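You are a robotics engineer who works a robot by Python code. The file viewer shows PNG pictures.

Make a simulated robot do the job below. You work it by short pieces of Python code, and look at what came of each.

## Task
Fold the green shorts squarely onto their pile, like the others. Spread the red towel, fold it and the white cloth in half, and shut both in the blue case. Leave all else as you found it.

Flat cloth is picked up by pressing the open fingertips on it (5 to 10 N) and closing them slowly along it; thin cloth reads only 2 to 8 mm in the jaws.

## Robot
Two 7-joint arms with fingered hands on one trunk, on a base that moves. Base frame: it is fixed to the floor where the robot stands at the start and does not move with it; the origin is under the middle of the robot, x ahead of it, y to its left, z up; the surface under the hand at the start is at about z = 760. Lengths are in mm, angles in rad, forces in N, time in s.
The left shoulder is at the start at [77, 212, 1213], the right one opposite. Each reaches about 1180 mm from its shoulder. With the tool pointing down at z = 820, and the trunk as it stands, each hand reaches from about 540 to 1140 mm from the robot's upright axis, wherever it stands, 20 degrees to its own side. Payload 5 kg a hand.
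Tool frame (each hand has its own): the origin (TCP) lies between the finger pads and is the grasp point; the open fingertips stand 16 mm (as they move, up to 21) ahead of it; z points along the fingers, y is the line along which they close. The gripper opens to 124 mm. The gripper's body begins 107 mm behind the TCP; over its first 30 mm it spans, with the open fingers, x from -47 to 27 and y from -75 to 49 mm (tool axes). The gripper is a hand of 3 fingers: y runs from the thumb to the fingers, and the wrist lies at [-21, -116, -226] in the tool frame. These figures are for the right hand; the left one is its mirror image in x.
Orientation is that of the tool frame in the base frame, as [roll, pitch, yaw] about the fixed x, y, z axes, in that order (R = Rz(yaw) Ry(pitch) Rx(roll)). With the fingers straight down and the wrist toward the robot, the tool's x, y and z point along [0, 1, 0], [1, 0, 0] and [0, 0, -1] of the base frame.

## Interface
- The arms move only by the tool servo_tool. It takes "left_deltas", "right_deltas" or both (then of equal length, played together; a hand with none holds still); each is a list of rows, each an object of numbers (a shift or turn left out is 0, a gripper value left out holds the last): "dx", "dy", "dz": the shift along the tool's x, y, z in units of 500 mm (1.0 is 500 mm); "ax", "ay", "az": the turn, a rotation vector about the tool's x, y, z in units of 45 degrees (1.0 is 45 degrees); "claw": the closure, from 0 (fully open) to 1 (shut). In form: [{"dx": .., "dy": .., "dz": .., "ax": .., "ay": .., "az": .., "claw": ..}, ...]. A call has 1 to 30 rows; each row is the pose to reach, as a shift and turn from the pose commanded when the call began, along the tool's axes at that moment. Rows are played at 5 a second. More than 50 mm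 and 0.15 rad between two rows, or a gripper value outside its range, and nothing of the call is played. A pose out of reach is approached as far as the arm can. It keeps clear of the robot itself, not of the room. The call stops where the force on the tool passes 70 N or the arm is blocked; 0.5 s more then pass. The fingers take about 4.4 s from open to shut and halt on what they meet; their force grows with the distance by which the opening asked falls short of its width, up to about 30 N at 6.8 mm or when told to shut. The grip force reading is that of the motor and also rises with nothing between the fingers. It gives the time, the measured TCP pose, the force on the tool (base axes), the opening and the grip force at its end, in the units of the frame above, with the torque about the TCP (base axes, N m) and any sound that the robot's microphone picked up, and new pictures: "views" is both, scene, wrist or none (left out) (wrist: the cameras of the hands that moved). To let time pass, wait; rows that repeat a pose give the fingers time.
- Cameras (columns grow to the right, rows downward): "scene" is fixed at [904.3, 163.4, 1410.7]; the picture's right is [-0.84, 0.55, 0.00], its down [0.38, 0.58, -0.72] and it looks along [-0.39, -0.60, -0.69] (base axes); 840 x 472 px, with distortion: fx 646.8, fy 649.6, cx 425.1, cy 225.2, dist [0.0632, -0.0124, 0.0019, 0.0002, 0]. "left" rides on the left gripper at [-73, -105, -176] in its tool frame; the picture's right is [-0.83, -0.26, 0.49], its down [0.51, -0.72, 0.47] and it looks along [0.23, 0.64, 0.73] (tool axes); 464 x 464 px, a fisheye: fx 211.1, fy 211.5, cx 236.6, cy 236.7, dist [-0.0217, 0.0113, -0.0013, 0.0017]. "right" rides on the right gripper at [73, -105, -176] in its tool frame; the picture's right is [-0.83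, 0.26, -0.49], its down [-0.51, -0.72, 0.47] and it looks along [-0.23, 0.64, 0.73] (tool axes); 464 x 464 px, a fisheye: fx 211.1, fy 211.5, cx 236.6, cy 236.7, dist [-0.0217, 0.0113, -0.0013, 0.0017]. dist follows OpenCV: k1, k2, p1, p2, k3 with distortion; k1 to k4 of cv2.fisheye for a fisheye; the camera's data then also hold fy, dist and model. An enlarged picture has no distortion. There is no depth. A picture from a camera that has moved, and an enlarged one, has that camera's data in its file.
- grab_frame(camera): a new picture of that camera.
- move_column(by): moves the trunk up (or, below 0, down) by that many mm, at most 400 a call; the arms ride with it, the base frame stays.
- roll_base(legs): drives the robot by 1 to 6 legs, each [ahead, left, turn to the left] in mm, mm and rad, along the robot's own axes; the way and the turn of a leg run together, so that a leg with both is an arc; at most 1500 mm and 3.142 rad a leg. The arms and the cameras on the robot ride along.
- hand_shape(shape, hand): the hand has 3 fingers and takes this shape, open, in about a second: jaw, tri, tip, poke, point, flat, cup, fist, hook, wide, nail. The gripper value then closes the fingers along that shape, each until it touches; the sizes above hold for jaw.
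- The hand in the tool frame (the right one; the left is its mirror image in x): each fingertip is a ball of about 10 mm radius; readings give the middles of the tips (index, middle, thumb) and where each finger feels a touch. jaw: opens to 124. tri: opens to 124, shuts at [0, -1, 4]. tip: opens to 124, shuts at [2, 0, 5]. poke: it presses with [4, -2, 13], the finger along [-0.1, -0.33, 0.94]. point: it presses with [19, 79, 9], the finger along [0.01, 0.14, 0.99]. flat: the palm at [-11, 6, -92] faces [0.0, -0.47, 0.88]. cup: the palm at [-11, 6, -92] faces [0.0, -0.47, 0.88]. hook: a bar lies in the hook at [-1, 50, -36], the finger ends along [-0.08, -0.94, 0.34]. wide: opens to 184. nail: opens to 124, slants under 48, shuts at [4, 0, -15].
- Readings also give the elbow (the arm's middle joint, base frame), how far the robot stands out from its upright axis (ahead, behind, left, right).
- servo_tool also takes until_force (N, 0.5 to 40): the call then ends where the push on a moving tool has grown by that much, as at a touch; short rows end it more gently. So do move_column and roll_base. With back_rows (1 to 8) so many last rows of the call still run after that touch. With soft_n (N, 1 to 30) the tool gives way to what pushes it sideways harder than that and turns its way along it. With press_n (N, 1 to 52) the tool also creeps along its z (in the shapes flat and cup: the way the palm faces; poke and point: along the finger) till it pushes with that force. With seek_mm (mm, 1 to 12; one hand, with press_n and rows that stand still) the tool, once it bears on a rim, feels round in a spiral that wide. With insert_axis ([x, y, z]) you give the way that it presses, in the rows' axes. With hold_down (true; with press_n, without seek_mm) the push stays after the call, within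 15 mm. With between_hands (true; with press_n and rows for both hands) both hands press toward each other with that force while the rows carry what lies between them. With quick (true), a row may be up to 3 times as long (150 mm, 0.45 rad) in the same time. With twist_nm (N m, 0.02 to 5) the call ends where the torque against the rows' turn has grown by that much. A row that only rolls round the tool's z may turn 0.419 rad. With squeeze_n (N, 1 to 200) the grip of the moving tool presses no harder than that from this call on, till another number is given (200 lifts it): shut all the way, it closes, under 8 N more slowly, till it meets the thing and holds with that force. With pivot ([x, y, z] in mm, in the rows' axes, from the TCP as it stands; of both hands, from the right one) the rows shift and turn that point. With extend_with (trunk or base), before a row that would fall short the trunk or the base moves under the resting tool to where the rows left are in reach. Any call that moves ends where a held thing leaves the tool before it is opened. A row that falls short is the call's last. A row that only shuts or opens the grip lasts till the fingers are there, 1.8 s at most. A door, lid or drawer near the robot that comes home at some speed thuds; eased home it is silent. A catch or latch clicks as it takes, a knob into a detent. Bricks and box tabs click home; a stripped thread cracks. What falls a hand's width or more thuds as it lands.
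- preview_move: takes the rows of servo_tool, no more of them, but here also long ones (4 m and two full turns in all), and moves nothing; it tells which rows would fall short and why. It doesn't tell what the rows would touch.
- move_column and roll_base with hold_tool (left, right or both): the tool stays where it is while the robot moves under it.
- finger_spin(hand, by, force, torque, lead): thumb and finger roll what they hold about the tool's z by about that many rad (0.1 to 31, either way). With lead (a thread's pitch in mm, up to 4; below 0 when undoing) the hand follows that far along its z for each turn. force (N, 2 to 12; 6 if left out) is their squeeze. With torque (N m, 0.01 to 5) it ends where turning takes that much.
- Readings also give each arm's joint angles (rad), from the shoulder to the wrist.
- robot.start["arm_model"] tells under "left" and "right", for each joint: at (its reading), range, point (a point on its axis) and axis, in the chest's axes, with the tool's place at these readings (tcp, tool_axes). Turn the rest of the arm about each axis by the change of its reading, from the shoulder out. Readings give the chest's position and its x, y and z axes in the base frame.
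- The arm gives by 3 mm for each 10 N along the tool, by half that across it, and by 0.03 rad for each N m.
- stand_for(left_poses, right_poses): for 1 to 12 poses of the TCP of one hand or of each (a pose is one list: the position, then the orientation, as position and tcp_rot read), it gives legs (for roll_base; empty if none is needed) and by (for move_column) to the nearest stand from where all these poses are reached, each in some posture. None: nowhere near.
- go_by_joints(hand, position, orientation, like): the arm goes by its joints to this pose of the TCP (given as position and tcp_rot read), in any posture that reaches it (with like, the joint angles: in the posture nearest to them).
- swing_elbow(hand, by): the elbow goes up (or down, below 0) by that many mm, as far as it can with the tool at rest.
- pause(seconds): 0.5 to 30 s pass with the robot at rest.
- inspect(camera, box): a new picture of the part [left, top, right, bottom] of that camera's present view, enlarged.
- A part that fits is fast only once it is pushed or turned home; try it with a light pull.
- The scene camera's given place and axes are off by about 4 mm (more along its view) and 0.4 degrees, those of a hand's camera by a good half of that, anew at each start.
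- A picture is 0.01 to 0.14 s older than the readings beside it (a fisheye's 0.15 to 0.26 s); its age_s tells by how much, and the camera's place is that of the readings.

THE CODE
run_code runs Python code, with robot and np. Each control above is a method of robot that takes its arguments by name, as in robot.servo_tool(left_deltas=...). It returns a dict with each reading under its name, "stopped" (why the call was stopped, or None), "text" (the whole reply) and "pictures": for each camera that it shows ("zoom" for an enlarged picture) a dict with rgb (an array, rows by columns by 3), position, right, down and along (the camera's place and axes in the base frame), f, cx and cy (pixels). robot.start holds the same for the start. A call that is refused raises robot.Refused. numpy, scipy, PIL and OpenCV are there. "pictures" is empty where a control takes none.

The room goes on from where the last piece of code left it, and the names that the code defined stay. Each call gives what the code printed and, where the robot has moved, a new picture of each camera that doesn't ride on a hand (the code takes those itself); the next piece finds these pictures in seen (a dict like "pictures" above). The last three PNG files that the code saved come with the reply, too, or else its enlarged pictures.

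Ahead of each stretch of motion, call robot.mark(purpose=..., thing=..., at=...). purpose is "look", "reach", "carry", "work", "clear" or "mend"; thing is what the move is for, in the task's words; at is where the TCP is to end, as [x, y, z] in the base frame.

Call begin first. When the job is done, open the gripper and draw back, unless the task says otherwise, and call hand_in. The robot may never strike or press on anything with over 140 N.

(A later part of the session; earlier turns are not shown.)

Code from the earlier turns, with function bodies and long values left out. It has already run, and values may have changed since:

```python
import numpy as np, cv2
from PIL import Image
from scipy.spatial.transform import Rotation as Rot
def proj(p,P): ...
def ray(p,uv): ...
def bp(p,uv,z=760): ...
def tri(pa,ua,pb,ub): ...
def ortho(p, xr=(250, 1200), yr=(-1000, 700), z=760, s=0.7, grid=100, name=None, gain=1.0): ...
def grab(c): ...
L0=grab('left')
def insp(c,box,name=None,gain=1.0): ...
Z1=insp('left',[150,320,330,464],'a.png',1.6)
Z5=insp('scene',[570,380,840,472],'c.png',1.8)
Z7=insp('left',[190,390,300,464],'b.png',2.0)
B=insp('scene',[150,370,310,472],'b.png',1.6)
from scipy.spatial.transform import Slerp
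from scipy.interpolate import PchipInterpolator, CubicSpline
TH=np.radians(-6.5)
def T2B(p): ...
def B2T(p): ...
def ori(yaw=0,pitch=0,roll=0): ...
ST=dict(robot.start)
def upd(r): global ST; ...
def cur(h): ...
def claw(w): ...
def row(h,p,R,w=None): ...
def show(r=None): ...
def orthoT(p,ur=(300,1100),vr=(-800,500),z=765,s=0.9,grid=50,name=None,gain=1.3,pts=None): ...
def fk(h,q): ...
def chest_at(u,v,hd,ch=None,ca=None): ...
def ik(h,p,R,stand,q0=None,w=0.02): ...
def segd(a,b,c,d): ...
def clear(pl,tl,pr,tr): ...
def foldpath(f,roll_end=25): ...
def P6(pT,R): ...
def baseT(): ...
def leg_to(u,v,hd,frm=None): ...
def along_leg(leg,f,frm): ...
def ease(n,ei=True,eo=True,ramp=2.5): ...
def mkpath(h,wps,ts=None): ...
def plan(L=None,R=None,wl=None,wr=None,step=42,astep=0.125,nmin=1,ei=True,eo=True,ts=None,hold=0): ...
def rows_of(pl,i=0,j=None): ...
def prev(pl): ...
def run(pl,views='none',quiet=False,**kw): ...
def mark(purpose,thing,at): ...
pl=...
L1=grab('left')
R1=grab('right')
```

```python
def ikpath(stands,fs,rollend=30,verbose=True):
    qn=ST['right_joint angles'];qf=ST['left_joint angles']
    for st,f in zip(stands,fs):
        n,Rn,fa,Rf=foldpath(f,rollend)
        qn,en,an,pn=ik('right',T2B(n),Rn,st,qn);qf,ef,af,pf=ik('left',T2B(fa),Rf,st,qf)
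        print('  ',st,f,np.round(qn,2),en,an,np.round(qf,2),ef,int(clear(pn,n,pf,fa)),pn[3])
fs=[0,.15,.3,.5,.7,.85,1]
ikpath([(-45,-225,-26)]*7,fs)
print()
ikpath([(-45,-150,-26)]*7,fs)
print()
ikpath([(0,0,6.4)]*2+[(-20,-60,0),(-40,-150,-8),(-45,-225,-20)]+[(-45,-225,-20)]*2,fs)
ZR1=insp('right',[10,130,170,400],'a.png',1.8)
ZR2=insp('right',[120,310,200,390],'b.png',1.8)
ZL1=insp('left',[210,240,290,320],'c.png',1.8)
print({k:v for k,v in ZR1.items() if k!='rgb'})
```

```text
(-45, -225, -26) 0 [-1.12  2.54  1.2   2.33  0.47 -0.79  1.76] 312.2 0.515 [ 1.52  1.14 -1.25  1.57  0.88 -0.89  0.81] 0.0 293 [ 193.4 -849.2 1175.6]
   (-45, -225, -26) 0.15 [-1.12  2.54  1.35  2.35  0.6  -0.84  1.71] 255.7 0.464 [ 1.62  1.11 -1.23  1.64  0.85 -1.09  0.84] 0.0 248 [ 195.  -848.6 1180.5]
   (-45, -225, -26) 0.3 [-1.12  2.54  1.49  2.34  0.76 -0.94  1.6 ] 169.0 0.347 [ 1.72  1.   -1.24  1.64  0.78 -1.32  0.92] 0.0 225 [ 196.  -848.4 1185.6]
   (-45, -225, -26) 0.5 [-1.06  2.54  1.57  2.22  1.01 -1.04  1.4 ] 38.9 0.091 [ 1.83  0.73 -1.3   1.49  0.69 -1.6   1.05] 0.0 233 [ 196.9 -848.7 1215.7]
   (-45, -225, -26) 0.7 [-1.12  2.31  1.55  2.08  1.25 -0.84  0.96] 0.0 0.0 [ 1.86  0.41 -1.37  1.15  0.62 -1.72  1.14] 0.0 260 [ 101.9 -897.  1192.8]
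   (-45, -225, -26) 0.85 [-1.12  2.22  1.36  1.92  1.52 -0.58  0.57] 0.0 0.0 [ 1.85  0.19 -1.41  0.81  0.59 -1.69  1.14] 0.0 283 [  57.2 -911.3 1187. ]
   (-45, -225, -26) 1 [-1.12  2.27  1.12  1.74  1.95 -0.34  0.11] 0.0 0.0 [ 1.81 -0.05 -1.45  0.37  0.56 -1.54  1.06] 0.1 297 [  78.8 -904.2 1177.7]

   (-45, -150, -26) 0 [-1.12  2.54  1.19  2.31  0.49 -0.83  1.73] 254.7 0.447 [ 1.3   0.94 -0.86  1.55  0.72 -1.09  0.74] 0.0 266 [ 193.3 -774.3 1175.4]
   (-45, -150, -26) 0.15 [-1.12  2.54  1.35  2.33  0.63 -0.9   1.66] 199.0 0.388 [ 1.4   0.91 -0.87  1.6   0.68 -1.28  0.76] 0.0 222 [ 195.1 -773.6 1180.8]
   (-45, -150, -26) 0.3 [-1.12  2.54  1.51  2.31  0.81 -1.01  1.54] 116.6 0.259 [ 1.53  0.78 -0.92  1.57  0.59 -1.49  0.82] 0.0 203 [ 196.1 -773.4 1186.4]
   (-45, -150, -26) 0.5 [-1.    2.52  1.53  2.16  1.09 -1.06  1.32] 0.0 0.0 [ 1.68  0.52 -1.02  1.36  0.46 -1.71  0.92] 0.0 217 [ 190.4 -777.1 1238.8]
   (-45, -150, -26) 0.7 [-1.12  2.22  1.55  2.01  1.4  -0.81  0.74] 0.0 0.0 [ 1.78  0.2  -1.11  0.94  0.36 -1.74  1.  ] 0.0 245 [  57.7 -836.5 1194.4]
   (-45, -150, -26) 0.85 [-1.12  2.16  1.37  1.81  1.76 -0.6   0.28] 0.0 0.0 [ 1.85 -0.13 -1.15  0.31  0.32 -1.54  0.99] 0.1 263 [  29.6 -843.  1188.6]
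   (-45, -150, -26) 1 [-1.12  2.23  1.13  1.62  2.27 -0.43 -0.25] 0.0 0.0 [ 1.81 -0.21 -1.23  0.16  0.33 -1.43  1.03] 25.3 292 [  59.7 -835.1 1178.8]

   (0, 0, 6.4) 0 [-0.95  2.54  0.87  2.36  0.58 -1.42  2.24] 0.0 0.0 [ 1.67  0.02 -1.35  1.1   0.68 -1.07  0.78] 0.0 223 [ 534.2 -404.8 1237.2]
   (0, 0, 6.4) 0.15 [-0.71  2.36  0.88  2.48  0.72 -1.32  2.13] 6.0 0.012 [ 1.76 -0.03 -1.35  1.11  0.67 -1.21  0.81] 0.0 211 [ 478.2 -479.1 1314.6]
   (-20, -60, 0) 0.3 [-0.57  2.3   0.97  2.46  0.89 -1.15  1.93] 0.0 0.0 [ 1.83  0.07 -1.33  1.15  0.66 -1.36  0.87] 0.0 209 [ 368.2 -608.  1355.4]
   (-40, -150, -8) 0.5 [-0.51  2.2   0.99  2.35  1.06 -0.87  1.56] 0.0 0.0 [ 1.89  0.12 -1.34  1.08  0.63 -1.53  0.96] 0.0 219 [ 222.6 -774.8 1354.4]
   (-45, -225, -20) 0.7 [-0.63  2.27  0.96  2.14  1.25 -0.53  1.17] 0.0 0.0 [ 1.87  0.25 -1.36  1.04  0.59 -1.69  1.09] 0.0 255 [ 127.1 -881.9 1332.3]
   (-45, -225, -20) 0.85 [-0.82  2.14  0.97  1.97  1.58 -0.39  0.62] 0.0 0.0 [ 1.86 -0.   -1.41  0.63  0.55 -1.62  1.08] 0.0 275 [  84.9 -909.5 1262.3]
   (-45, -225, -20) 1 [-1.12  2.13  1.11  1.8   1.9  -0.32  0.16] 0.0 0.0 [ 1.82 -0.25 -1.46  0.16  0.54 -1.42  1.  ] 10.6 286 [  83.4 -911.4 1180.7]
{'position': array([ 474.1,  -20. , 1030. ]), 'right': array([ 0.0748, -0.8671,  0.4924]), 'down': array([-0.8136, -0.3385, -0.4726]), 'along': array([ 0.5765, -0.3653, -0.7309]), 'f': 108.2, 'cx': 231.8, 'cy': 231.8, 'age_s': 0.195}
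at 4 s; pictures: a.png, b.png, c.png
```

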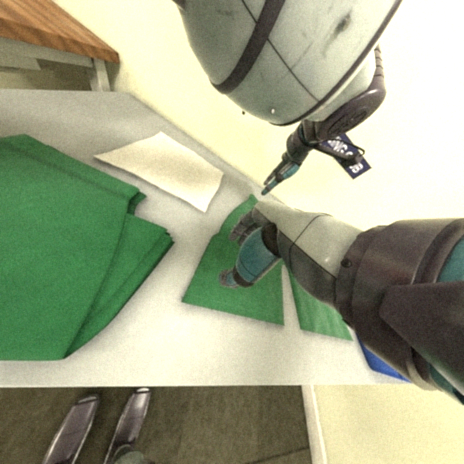

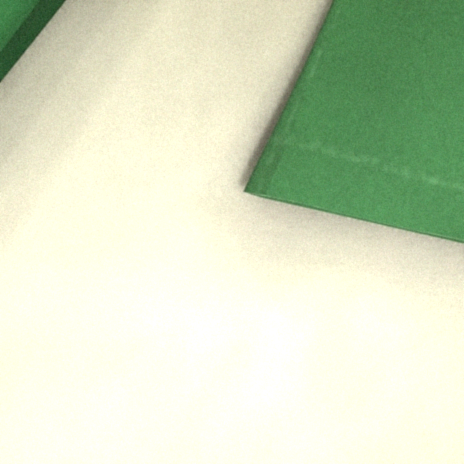

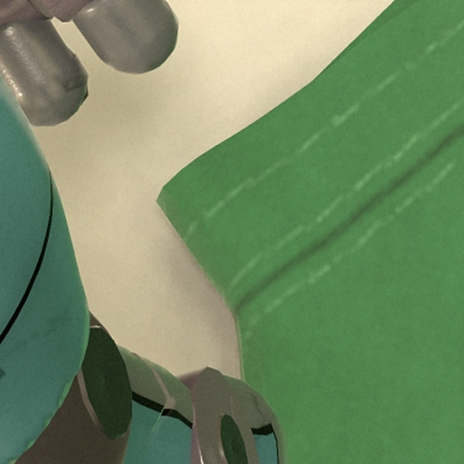

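```python
def ride(pT,R,s0,s1):
    a=np.radians(s1[2]-s0[2]);Rz=Rot.from_euler('z',a).as_matrix()
    p=np.array(pT,float);return Rz@(p-[s0[0],s0[1],0])+[s1[0],s1[1],0],Rz@R
s0=baseT()
def chk(seq):
    qn=ST['right_joint angles'];qf=ST['left_joint angles']
    for st,(n,Rn),(fa,Rf) in seq:
        qn,en,an,pn=ik('right',T2B(n),Rn,st,qn);qf,ef,af,pf=ik('left',T2B(fa),Rf,st,qf)
        print('  ',np.round(n),np.round(fa),np.round(qn,2),en,np.round(qf,2),ef,int(clear(pn,np.array(n),pf,np.array(fa))))
for s1 in[(10,-400,15),(15,-470,19)]:
    n1=([555,-125,965],ori(-3,-10,10));f1=([893,-190,895],ori(-15,0,10))
    n2=ride(*n1,s0,s1);f2=ride(*f1,s0,s1)
    chk([(s0,([535,-26,785],ori(0)),([900,-135,785],ori(-17))),(s0,([560,-55,880],ori(0,-6,3)),([890,-152,840],ori(-17,0,3))),(s0,n1,f1),(s1,n2,f2),
         (s1,([550,-560,900],ori(5,0,35)),([890,-495,850],ori(5,5,30))),(s1,([548,-620,795],ori(5,0,25)),([890,-512,795],ori(10,10,30)))])
print(tri(ZR2,(244,190),Z7,(251,344)),tri(ZR2,(244,190),Z5,(188,157)))
print(B2T(bp(ZR2,[(244,190)],768)),B2T(bp(ZL1,[(157,200),(234,308)],775)))
print(tri(ZL1,(157,200),L0,(328,178)),tri(ZL1,(157,200),B,(201,425)),tri(ZL1,(234,308),B,(385,373)))
orthoT(ZR1,ur=(350,750),vr=(0,450),z=788,s=2,name='a.png',gain=1.8)
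orthoT(Z1,ur=(350,750),vr=(0,450),z=788,s=2,name='b.png',gain=1.8)
```

```text
[535 -26 785] [ 900 -135  785] [-0.94  2.53  0.85  2.38  0.53 -1.38  2.18] 0.0 [ 1.67  0.03 -1.35  1.08  0.71 -1.04  0.72] 0.0 238
   [560 -55 880] [ 890 -152  840] [-0.72  2.34  0.91  2.41  0.83 -1.2   1.93] 0.0 [ 1.74  0.01 -1.35  1.15  0.7  -1.16  0.75] 0.0 198
   [ 555 -125  965] [ 893 -190  895] [-0.54  2.01  0.96  2.46  1.11 -1.12  1.64] 0.0 [ 1.83 -0.11 -1.37  1.06  0.67 -1.28  0.77] 0.0 195
   [ 577. -440.  965.] [ 921. -453.  895.] [-0.54  2.01  0.96  2.46  1.11 -1.12  1.64] 0.0 [ 1.83 -0.11 -1.37  1.06  0.67 -1.28  0.77] 0.0 195
   [ 550 -560  900] [ 890 -495  850] [-0.71  1.31  0.84  2.48  0.88 -0.58  1.29] 2.1 [ 1.82 -0.34 -1.59  0.89  0.46 -1.51  0.94] 0.0 219
   [ 548 -620  795] [ 890 -512  795] [-0.72  1.31  0.63  2.38  0.6  -0.56  1.3 ] 0.0 [ 1.7  -0.37 -1.57  0.83  0.27 -1.48  1.02] 6.4 252
   [535 -26 785] [ 900 -135  785] [-0.94  2.53  0.85  2.38  0.53 -1.38  2.18] 0.0 [ 1.67  0.03 -1.35  1.08  0.71 -1.04  0.72] 0.0 238
   [560 -55 880] [ 890 -152  840] [-0.72  2.34  0.91  2.41  0.83 -1.2   1.93] 0.0 [ 1.74  0.01 -1.35  1.15  0.7  -1.16  0.75] 0.0 198
   [ 555 -125  965] [ 893 -190  895] [-0.54  2.01  0.96  2.46  1.11 -1.12  1.64] 0.0 [ 1.83 -0.11 -1.37  1.06  0.67 -1.28  0.77] 0.0 195
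   [ 583. -470.  965.] [ 927. -460.  895.] [-0.54  2.01  0.96  2.46  1.11 -1.12  1.64] 0.0 [ 1.83 -0.11 -1.37  1.06  0.67 -1.28  0.77] 0.0 195
   [ 550 -560  900] [ 890 -495  850] [-0.57  1.38  0.66  2.48  0.74 -0.6   1.5 ] 23.2 [ 1.82 -0.27 -1.59  1.01  0.46 -1.5   0.92] 0.0 216
   [ 548 -620  795] [ 890 -512  795] [-0.55  1.32  0.42  2.46  0.38 -0.69  1.54] 0.0 [ 1.75 -0.33 -1.66  0.92  0.36 -1.46  1.04] 0.0 253
(array([476.6, -57.1, 771.3]), 3.7) (array([478.6, -58.9, 773.4]), 7.6)
[[480.8  -1.5 768. ]] [[ 958.5 -124.   775. ]
 [ 917.2 -123.4  775. ]]
(array([ 934.9, -232.3,  779.9]), 0.2) (array([ 936.9, -233. ,  779. ]), 2.9) (array([ 899.2, -226.6,  773.3]), 1.9)
at 4 s; pictures: a.png, b.png
```

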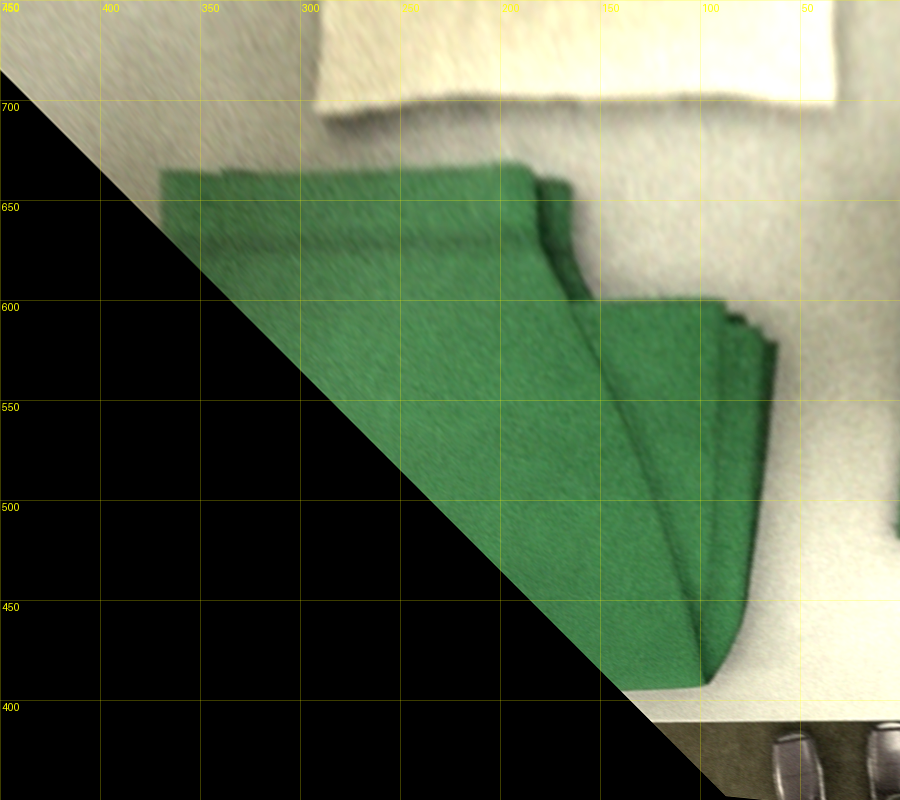

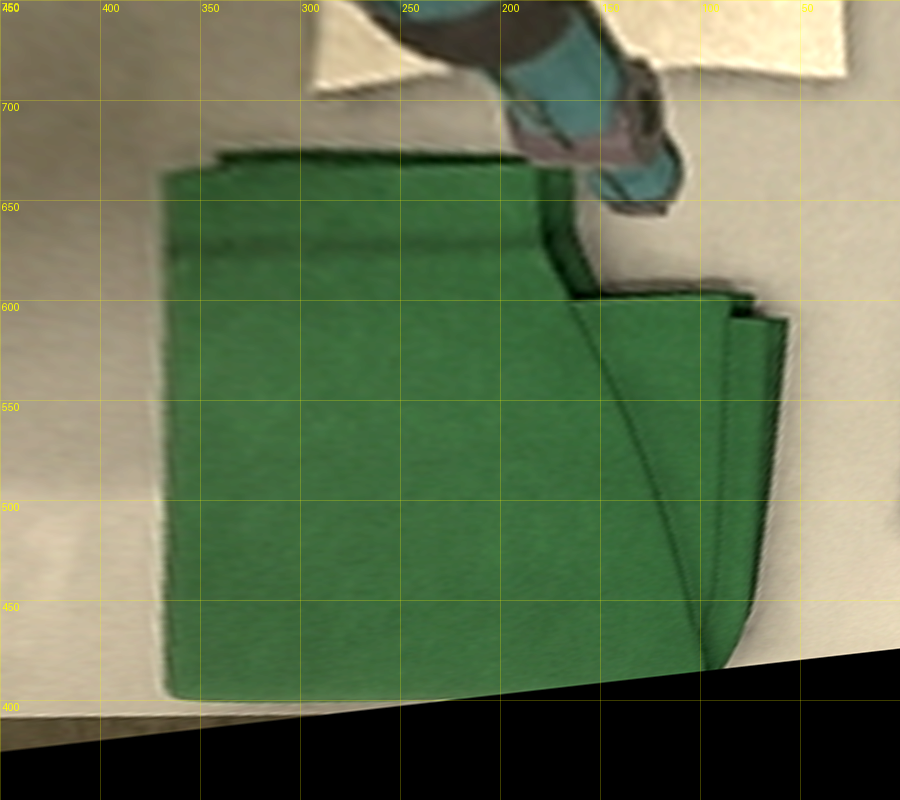

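```python
pl=plan(L=[([897,-131,825],ori(-21)),([897,-131,795],ori(-22))],R=[([543,-30,818],ori(-3)),([539,-27,793],ori(-3))],wl=66,wr=66,step=22)
prev(pl)
mark('reach','green shorts',[539,-27,782])
r=run(pl)
def still(hs,n,w=None,**kw):
    return upd(robot.servo_tool(**{h+'_deltas':[({} if w is None else {'claw':claw(w)}) or {'dz':0.0} for _ in range(n)] for h in hs},**kw))
r=still(['left','right'],6,press_n=7);show(r)
print(ST['left_fingertips'],ST['right_fingertips'])
def tipview(h,name=None,gain=1.7):
    box=[170,210,310,350] if h=='left' else [163,210,303,350]
    return insp(h,box,name,gain)
def both(name='a.png',gain=1.7):
    a=tipview('left');b=tipview('right')
    Image.fromarray(np.clip(np.hstack([a['rgb'],b['rgb']])*float(gain),0,255).astype(np.uint8)).resize((1392,696),Image.LANCZOS).save(name);return a,b
_=both()
```

```text
6 rows; every row is in reach
left fingertips at the last pose, as now bent (base frame): [[910.0, -258.0, 790.0], [922.0, -239.0, 790.0], [838.0, -210.0, 792.0]]
right fingertips at the last pose, as now bent (base frame): [[575.0, -87.0, 788.0], [571.0, -110.0, 789.0], [489.0, -81.0, 790.0]]
left T [ 897.  -130.6  794.2] z [ 0.  0. -1.] y [ 0.93 -0.37 -0.  ] F [0.0, 0.1, 0.0] w 65.7 g 0.0 q [ 1.68  0.05 -1.34  1.1   0.77 -1.02  0.61] el [ 497.2  256.7 1034.9]
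right T [538.4 -27.5 792.6] z [-0.  0. -1.] y [ 1.   -0.05 -0.  ] F [0.3, -0.1, 0.0] w 65.9 g 0.0 q [-0.92  2.53  0.86  2.39  0.57 -1.4   2.21] el [ 533.5 -406.3 1245.9]
t 5.4 base T [ 0.4 -0.7] 6.4 chest [  59.5    6.8 1222.1]
  > left joints allow a turn about the tool's z of: [1.222, -1.396]
  > right joints allow a turn about the tool's z of: [0.524, -1.571]
left T [ 897.4 -130.   776.7] z [ 0.  0. -1.] y [ 0.93 -0.37 -0.  ] F [-0.1, 0.1, 0.2] w 65.7 g 0.2 q [ 1.66  0.04 -1.34  1.08  0.75 -1.    0.61] el [ 493.4  253.4 1026.9]
right T [538.6 -27.2 779.6] z [-0.  0. -1.] y [ 1.   -0.05 -0.  ] F [0.4, -0.1, 1.7] w 65.9 g 0.2 q [-0.95  2.54  0.85  2.37  0.55 -1.4   2.22] el [ 535.2 -403.  1236. ]
t 7.1 base T [ 0.4 -0.7] 6.4 chest [  59.1    6.8 1222.2]
  > left_mean force: [-0.03, 0.0, 0.15]
  > right_mean force: [0.31, -0.05, 0.25]
  > left joints allow a turn about the tool's z of: [1.222, -1.396]
  > right joints allow a turn about the tool's z of: [0.349, -1.571]
[[-7.4, 42.8, 4.9], [14.7, 43.6, 4.8], [0.2, -43.0, 2.9]] [[8.4, 42.1, 5.3], [-14.8, 41.5, 4.2], [-0.5, -44.1, 3.3]]
at 7 s; pictures: scene, a.png
```

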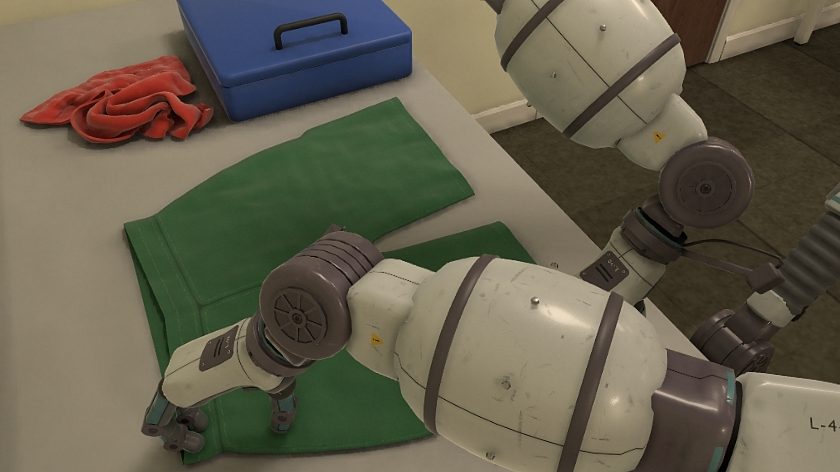

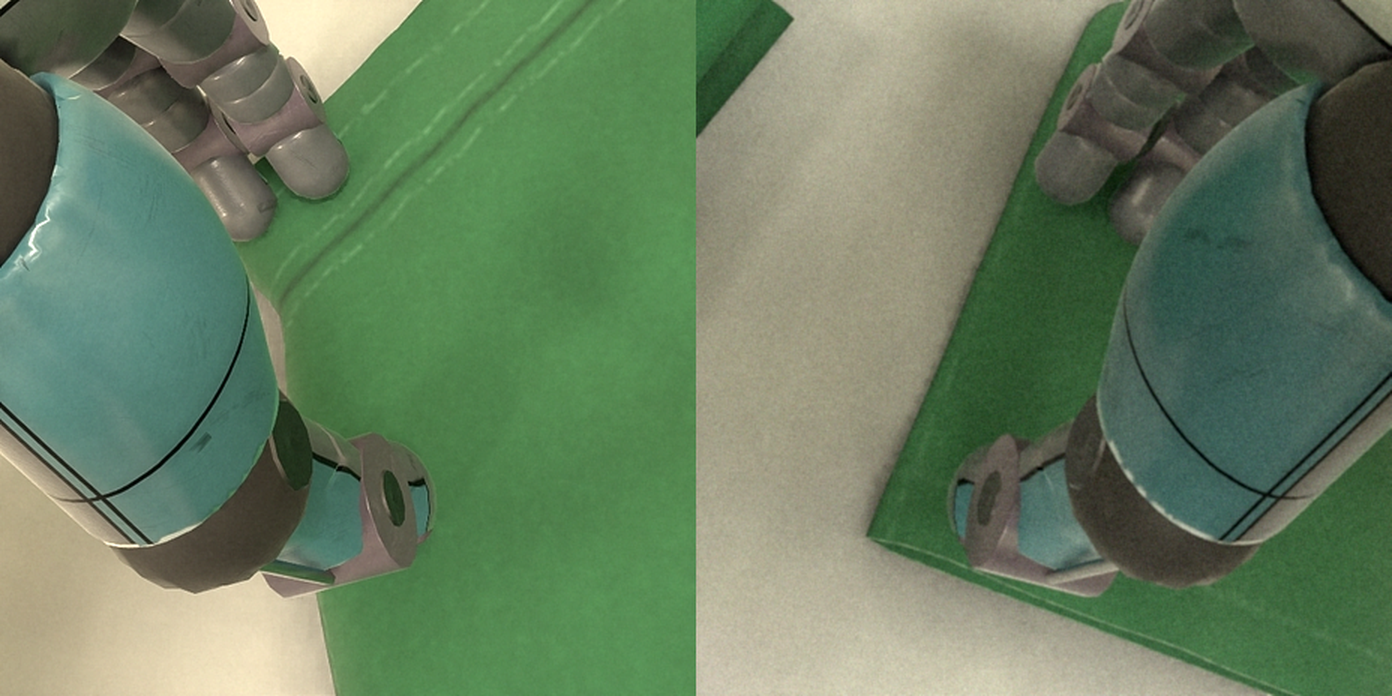

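```python
mark('work','green shorts',[571,-29,778])
r=still(['left','right'],6,press_n=7);show(r)
print(ST['left_fingertips'],ST['right_fingertips'])
```

```text
left T [ 897.2 -130.5  771.8] z [ 0.01  0.   -1.  ] y [ 0.93 -0.37  0.  ] F [0.5, 0.9, 7.9] w 66.1 g 0.0 q [ 1.66  0.04 -1.34  1.08  0.74 -0.99  0.61] el [ 492.6  252.3 1023. ]
right T [538.4 -26.8 779.6] z [ 0. -0. -1.] y [ 1.   -0.05  0.  ] F [0.7, -1.2, 7.5] w 66.1 g 0.1 q [-0.95  2.54  0.85  2.37  0.55 -1.4   2.22] el [ 535.9 -402.8 1236.2]
t 8.8 base T [ 0.4 -0.7] 6.4 chest [  58.1    7.  1222.1]
  > left_mean force: [0.27, 0.66, 4.85]
  > right_mean force: [0.35, -0.98, 5.84]
  > left joints allow a turn about the tool's z of: [1.047, -1.396]
  > right joints allow a turn about the tool's z of: [0.349, -1.571]
[[-8.9, 41.6, 4.5], [15.1, 41.7, 4.8], [1.0, -43.2, 4.1]] [[8.4, 42.1, 5.3], [-16.7, 43.8, 4.9], [-0.1, -43.2, 3.7]]
at 9 s; pictures: scene
```

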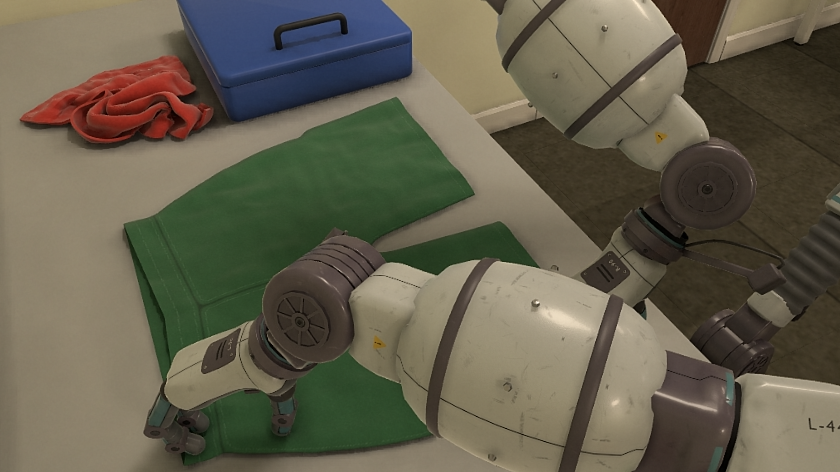

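```python
def pinch(sh,w0,n=16,press=7,hold=3,wend=8,**kw):
    """sh: {hand: fraction}; +1 keeps the fingers in place (thumb travels), -1 keeps the thumb in place"""
    a={}
    for h,f in sh.items():
        w_=w0[h] if isinstance(w0,dict) else w0
        rows=[]
        for k in range(1,n+1+hold):
            w=w_*max(0,1-k/n);rows.append({'dy':float(f*(w_-max(w,wend))/2/500),'claw':claw(w)})
        a[h+'_deltas']=rows
    return upd(robot.servo_tool(**a,press_n=press,**kw))
r=pinch({'left':-1,'right':1},66);show(r)
print(ST['left_fingertips'],ST['right_fingertips'])
_=both()
```

```text
left T [ 871.6 -119.3  772.2] z [ 0.01 -0.   -1.  ] y [ 0.93 -0.37  0.01] F [1.4, 1.2, 8.6] w 4.0 g 30.1 q [ 1.63  0.1  -1.34  1.2   0.7  -1.03  0.66] el [ 484.2  281.6 1012. ]
right T [567.  -27.5 778.2] z [ 0.  0. -1.] y [ 1.   -0.05  0.  ] F [-0.6, 1.7, 8.1] w 6.5 g 30.1 q [-0.93  2.52  0.85  2.31  0.56 -1.34  2.17] el [ 532.9 -409.4 1241. ]
t 13.1 base T [ 0.4 -0.7] 6.4 chest [  57.8    7.3 1222.1]
  > left_mean force: [1.12, -0.19, 8.68]
  > right_mean force: [-1.14, 0.72, 7.85]
  > right_touch: [[12.0, 15.1, 16.1], -, -]
  > left joints allow a turn about the tool's z of: [1.396, -1.571]
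  > right joints allow a turn about the tool's z of: [0.524, -1.396]
[[-12.0, 12.3, 6.0], [15.6, 5.1, 1.3], [-2.9, -3.9, 0.2]] [[6.9, 14.4, 5.8], [-16.1, 9.5, 3.6], [1.5, -4.5, 0.2]]
at 13 s; pictures: scene, a.png
```

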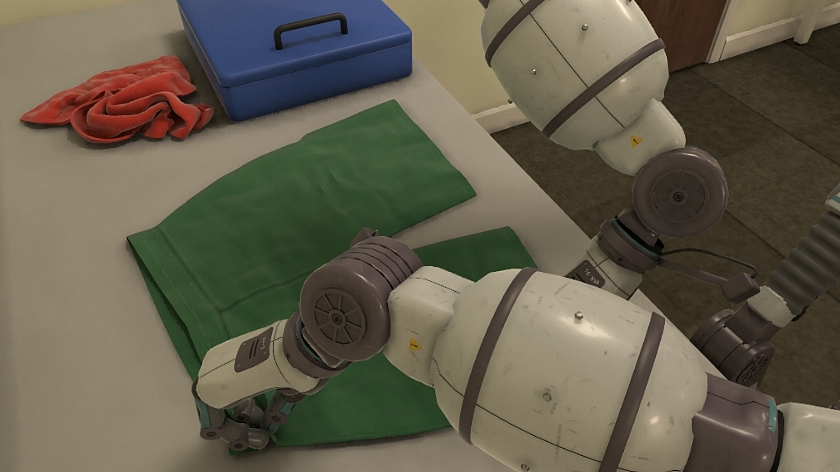

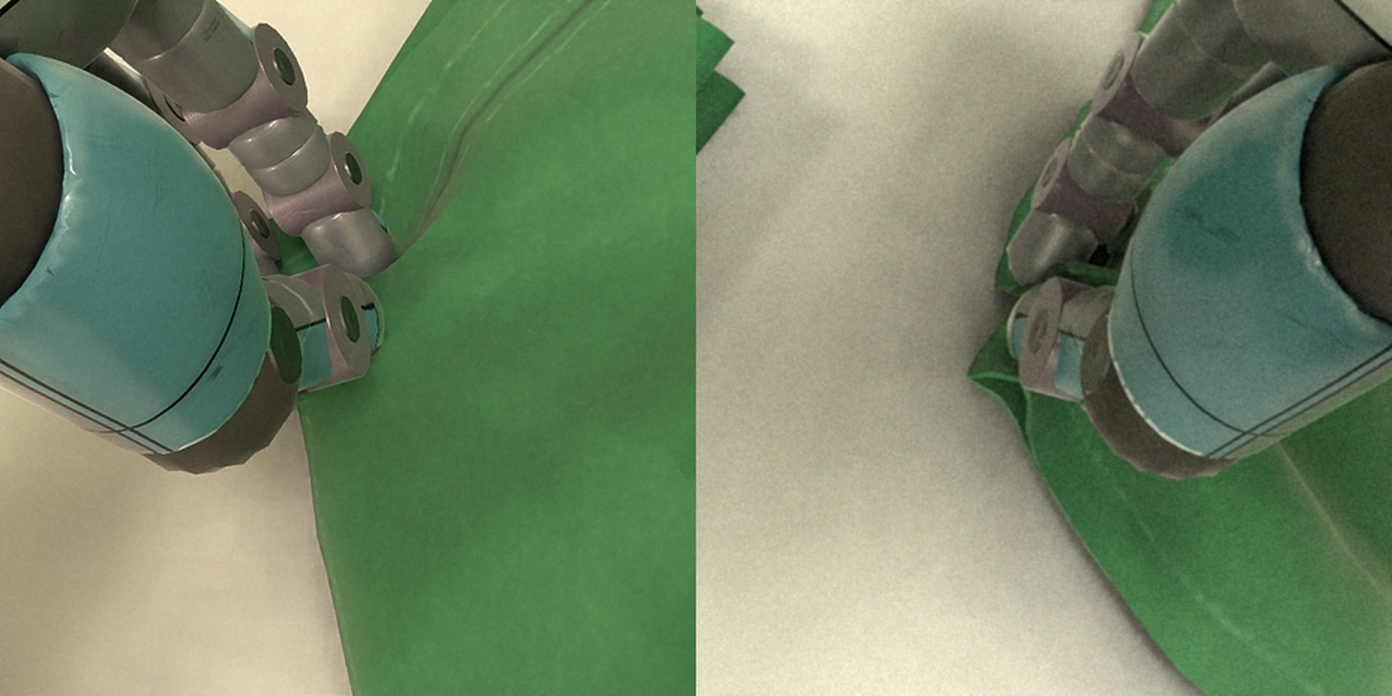

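```python
S=grab('scene');orthoT(S,ur=(400,1050),vr=(-750,100),z=770,s=1.2,name='a.png')
insp('left',[215,235,285,305],'b.png',1.8)
insp('scene',[180,380,330,472],'c.png',1.6)
pl=plan(L=[([868,-128,812],ori(-22,0,2)),([868,-150,860],ori(-19,0,8)),([868,-180,890],ori(-15,0,14))],R=[([570,-33,825],ori(-3,-3,1)),([572,-62,900],ori(-2,-6,6)),([570,-120,965],ori(0,-8,14))],step=26,ts=[.25,.62,1])
prev(pl)
```

```text
11 rows; every row is in reach
left fingertips at the last pose, as now bent (base frame): [[849.0, -292.0, 877.0], [852.0, -265.0, 888.0], [837.0, -279.0, 884.0]]
right fingertips at the last pose, as now bent (base frame): [[568.0, -178.0, 957.0], [562.0, -200.0, 953.0], [549.0, -183.0, 963.0]]
at 13 s; pictures: scene, a.png, b.png, c.png
```

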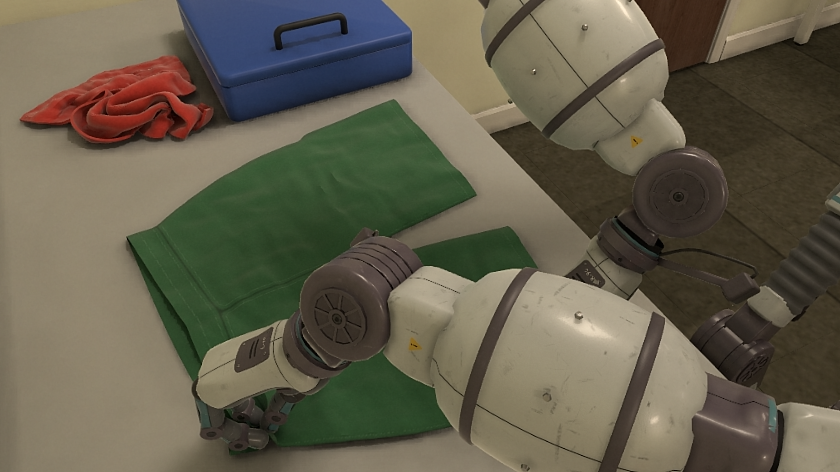

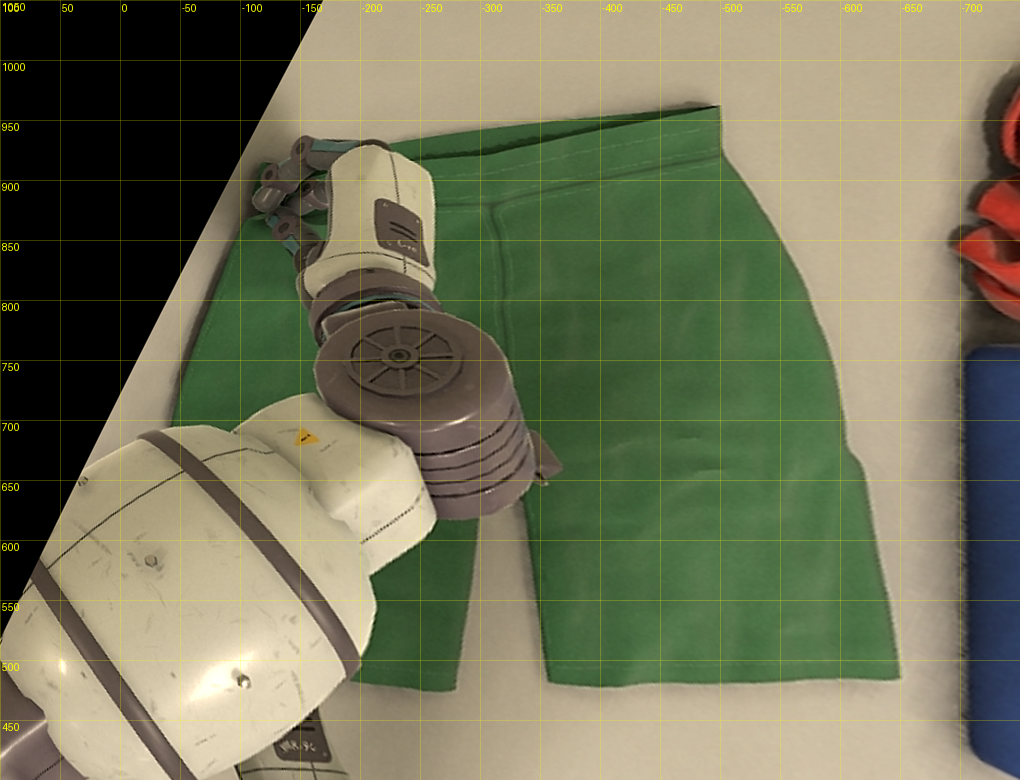

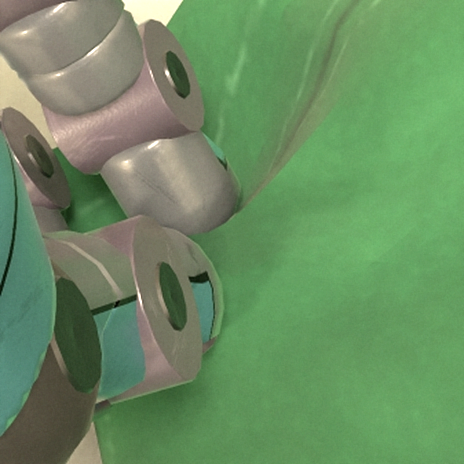

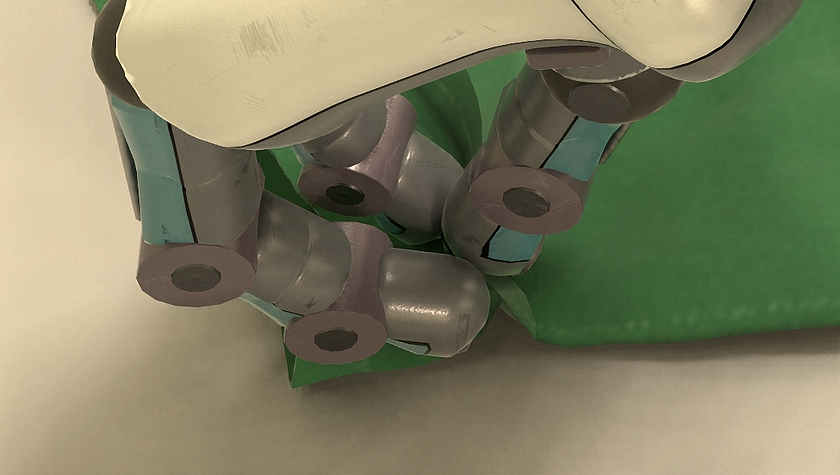

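```python
insp('scene',[225,415,295,462],'a.png',1.8)
insp('right',[195,245,255,305],'b.png',2.4)
Lx=grab('left');Rx=grab('right')
Image.fromarray(np.clip(np.hstack([Lx['rgb'],Rx['rgb']])*1.6,0,255).astype(np.uint8)).resize((1856,928),Image.LANCZOS).save('c.png')
print(r['text'])
```

```text
time: 13.1
left_position: [852.5, -217.2, 772.2]
left_tcp_rot: [3.131, -0.002, 1.075]
left_force: [1.4, 1.2, 8.6]
left_mean force: [1.12, -0.19, 8.68]
left_moment: [-0.11, -0.09, 0.05]
left_width: 4.0
left_finger_force: 30.1
left_shape: jaw
left_fingertips: [[-12.0, 12.3, 6.0], [15.6, 5.1, 1.3], [-2.9, -3.9, 0.2]]
left_joint angles: [1.632, 0.099, -1.34, 1.204, 0.705, -1.026, 0.665]
left_elbow: [513.0, 225.0, 1012.0]
right_position: [560.2, -91.5, 778.2]
right_tcp_rot: [3.138, -0.005, 1.408]
right_force: [-0.6, 1.7, 8.1]
right_mean force: [-1.14, 0.72, 7.85]
right_moment: [0.11, -0.08, 0.06]
right_width: 6.5
right_finger_force: 30.1
right_shape: jaw
right_fingertips: [[6.9, 14.4, 5.8], [-16.1, 9.5, 3.6], [1.5, -4.5, 0.2]]
right_touch: [[12.0, 15.1, 16.1], -, -]
right_joint angles: [-0.932, 2.524, 0.846, 2.313, 0.557, -1.337, 2.175]
right_elbow: [483.1, -467.1, 1241.0]
left joints allow a turn about the tool's z of: [1.396, -1.571]
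right joints allow a turn about the tool's z of: [0.524, -1.396]
trunk travel left (down, up): [-408.0, 155.0]
robot x, y, heading: [0.3, -0.7, -0.002]
stands out: [920.0, 270.0, 310.0, 560.0]
chest position: [58.3, 0.7, 1222.1]
chest axes: [[0.8736, 0.0, -0.4866], [-0.0002, 1.0, -0.0005], [0.4866, 0.0005, 0.8736]]
at 13 s; pictures: a.png, b.png, c.png
```

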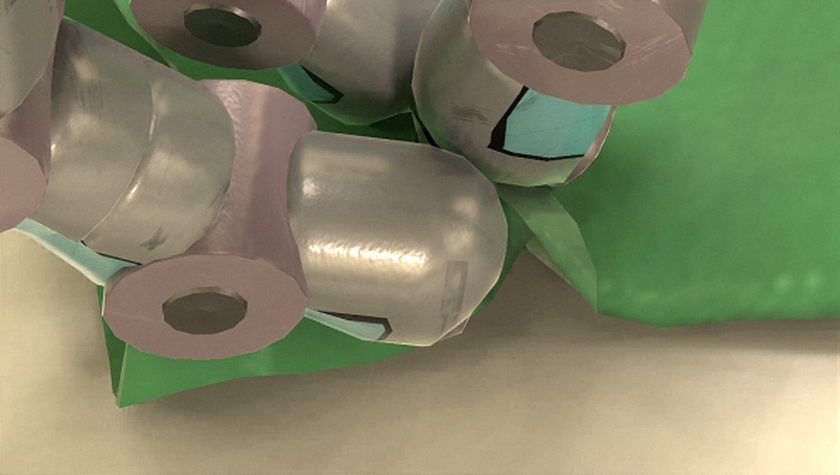

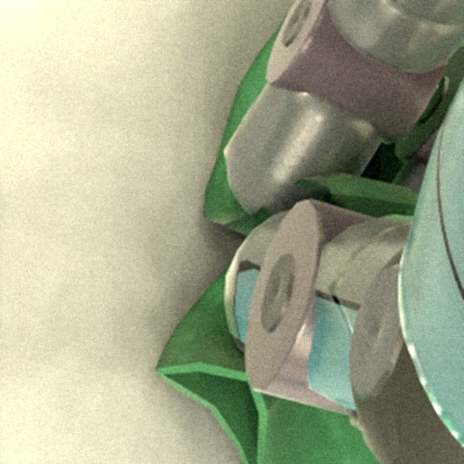

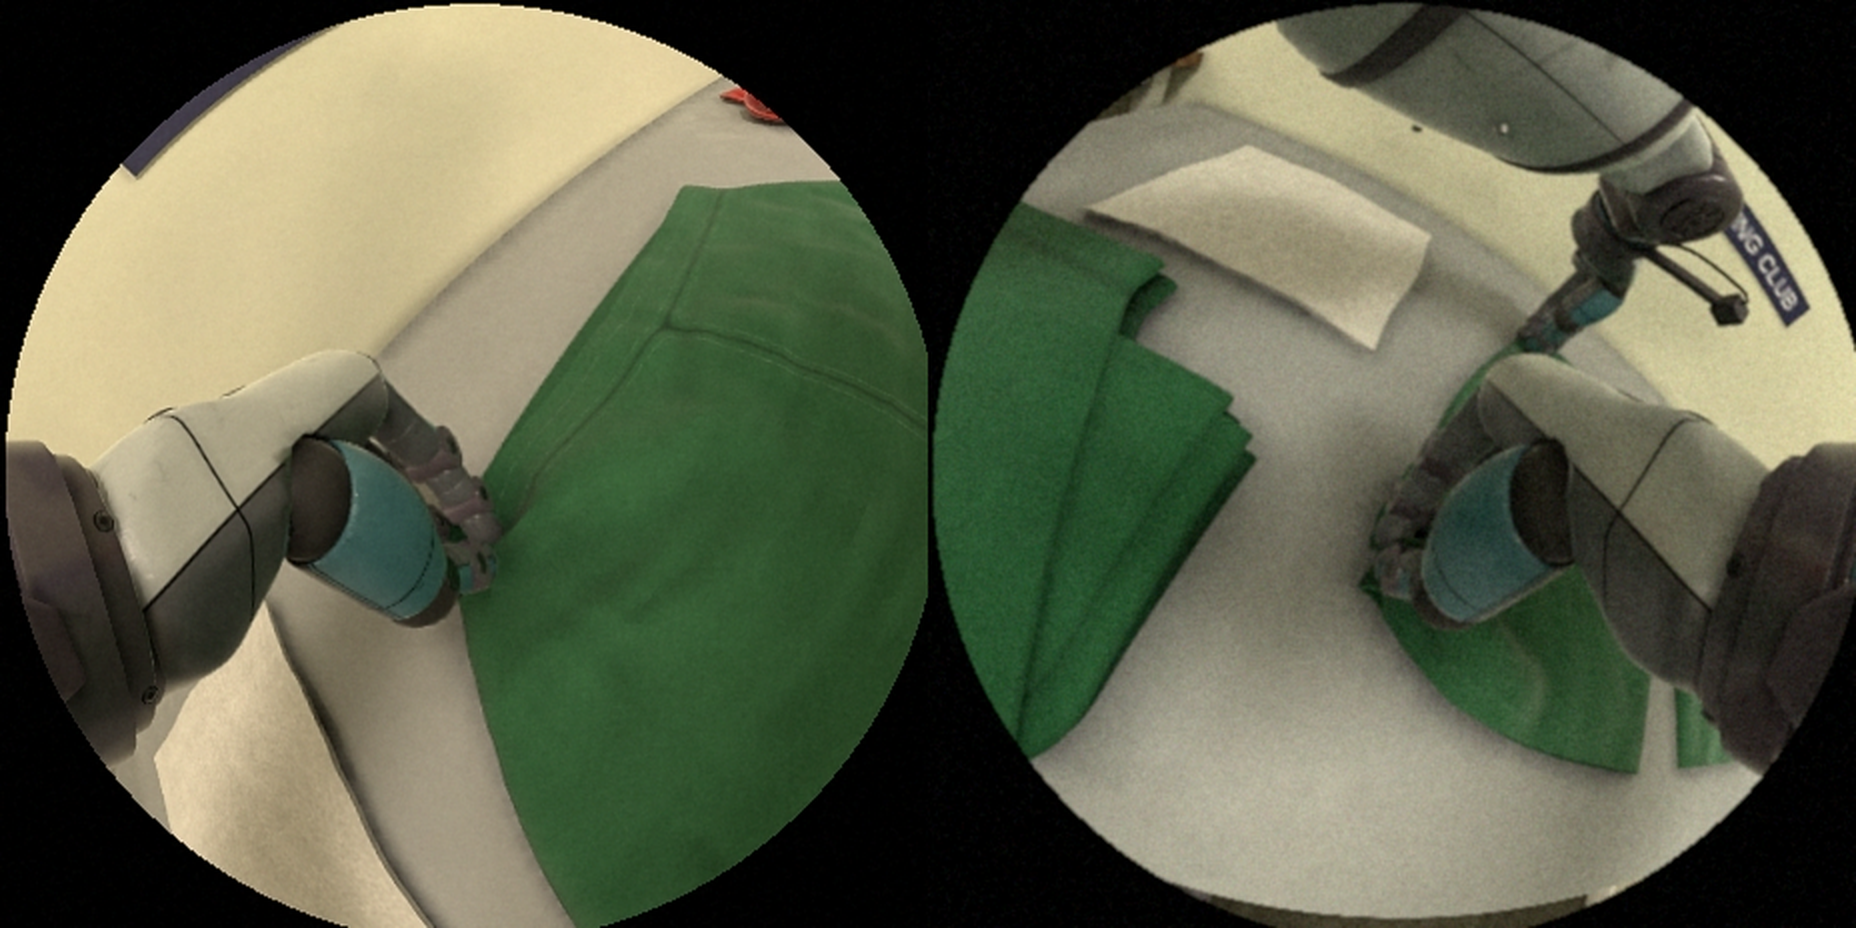

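```python
mark('work','green shorts',[570,-120,965])
pl=plan(L=[([869,-126,808],ori(-22,0,2))],R=[([569,-33,822],ori(-3,-2,1))],step=14)
r=run(pl)
print(ST['left_fingertips'],ST['right_fingertips'])
_=both()
insp('scene',[170,350,350,472],'b.png',1.6)
```

```text
left T [ 868.5 -126.5  802.9] z [ 0.    0.04 -1.  ] y [ 0.93 -0.37 -0.01] F [0.0, 0.0, -0.3] w 3.1 g 30.1 q [ 1.67  0.09 -1.33  1.23  0.71 -1.11  0.67] el [ 492.1  275.6 1028. ]
right T [570.1 -34.2 818.8] z [-0.04  0.01 -1.  ] y [ 1.   -0.06 -0.04] F [0.1, -0.3, 0.1] w 5.0 g 29.8 q [-0.84  2.48  0.88  2.35  0.68 -1.3   2.11] el [ 518.9 -428.1 1275. ]
t 14.7 base T [ 0.4 -0.7] 6.4 chest [  59.5    6.7 1222.2]
  > left joints allow a turn about the tool's z of: [1.396, -1.222]
  > right joints allow a turn about the tool's z of: [0.698, -1.396]
[[-9.0, 13.0, 5.3], [14.6, 5.8, 1.6], [-1.7, -3.6, -0.4]] [[11.4, 14.4, 5.3], [-15.9, 8.1, 3.3], [2.3, -3.9, 0.5]]
at 15 s; pictures: scene, a.png, b.png
```

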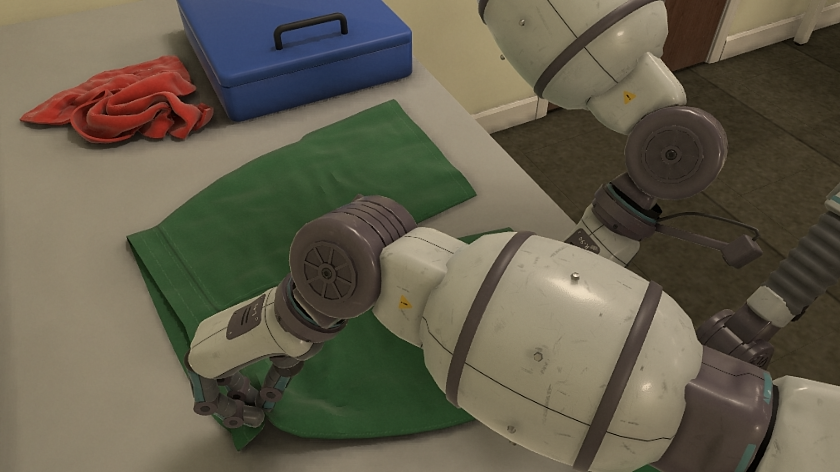

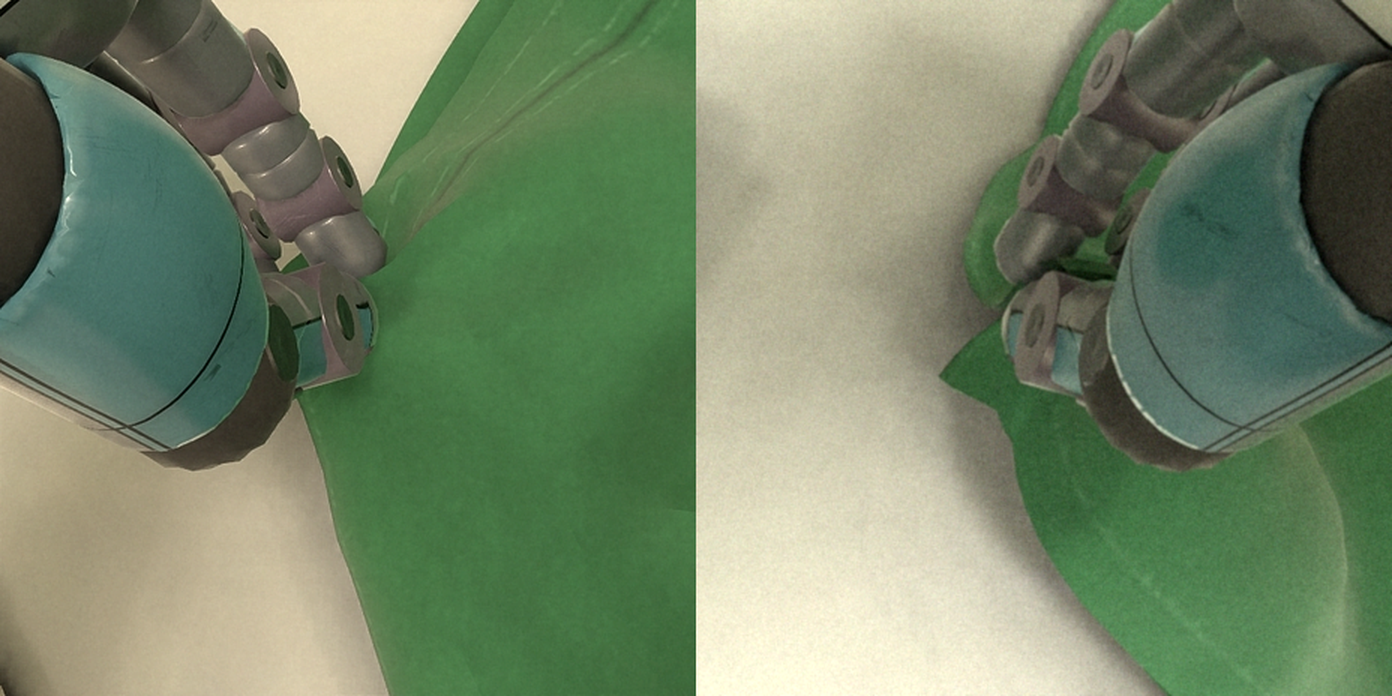

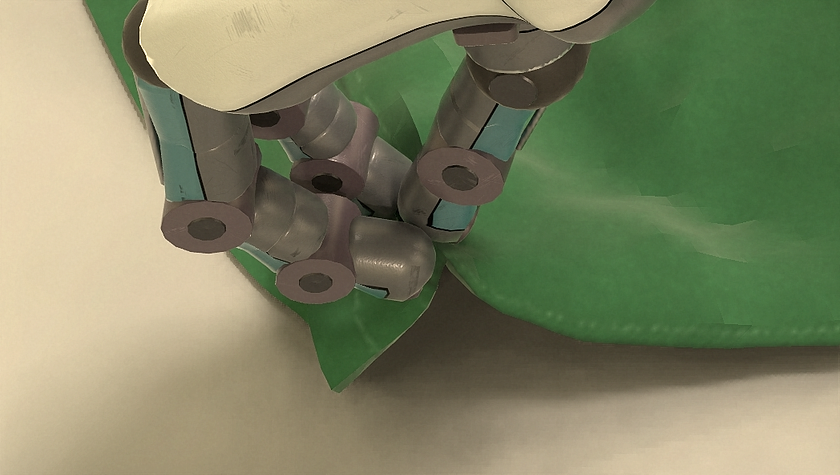

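```python
pl=plan(L=[([872,-145,855],ori(-19,0,8)),([878,-178,892],ori(-15,0,16))],R=[([570,-60,895],ori(-2,-6,6)),([566,-118,965],ori(0,-9,16))],step=26,ts=[.5,1])
prev(pl)
r=run(pl)
def cams(name='a.png',gain=1.6,sc=1.5):
    a=grab('left');b=grab('right')
    Image.fromarray(np.clip(np.hstack([a['rgb'],b['rgb']])*float(gain),0,255).astype(np.uint8)).resize((int(928*sc),int(464*sc)),Image.LANCZOS).save(name);return a,b
_=cams()
```

```text
10 rows; every row is in reach
left fingertips at the last pose, as now bent (base frame): [[861.0, -288.0, 885.0], [863.0, -264.0, 894.0], [848.0, -277.0, 892.0]]
right fingertips at the last pose, as now bent (base frame): [[564.0, -171.0, 961.0], [556.0, -197.0, 956.0], [545.0, -179.0, 965.0]]
left T [ 877.3 -178.3  891.9] z [ 0.07  0.26 -0.96] y [ 0.97 -0.26  0.  ] F [-0.7, 0.1, 0.0] w 3.1 g 29.9 q [ 1.9  -0.1  -1.52  1.13  0.72 -1.31  0.84] el [ 524.8  190.5 1130.1]
right T [ 567.  -118.4  964.5] z [-0.16  0.27 -0.95] y [ 0.99  0.05 -0.15] F [0.7, -0.2, -0.1] w 5.0 g 30.2 q [-0.49  1.97  0.87  2.43  1.1  -0.95  1.58] el [ 340.1 -606.6 1309. ]
t 17.2 base T [ 0.4 -0.7] 6.4 chest [  59.5    6.9 1222.7]
  > left joints allow a turn about the tool's z of: [1.396, -0.349]
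  > right joints allow a turn about the tool's z of: [0.873, -0.698]
at 18 s; pictures: scene, a.png
```

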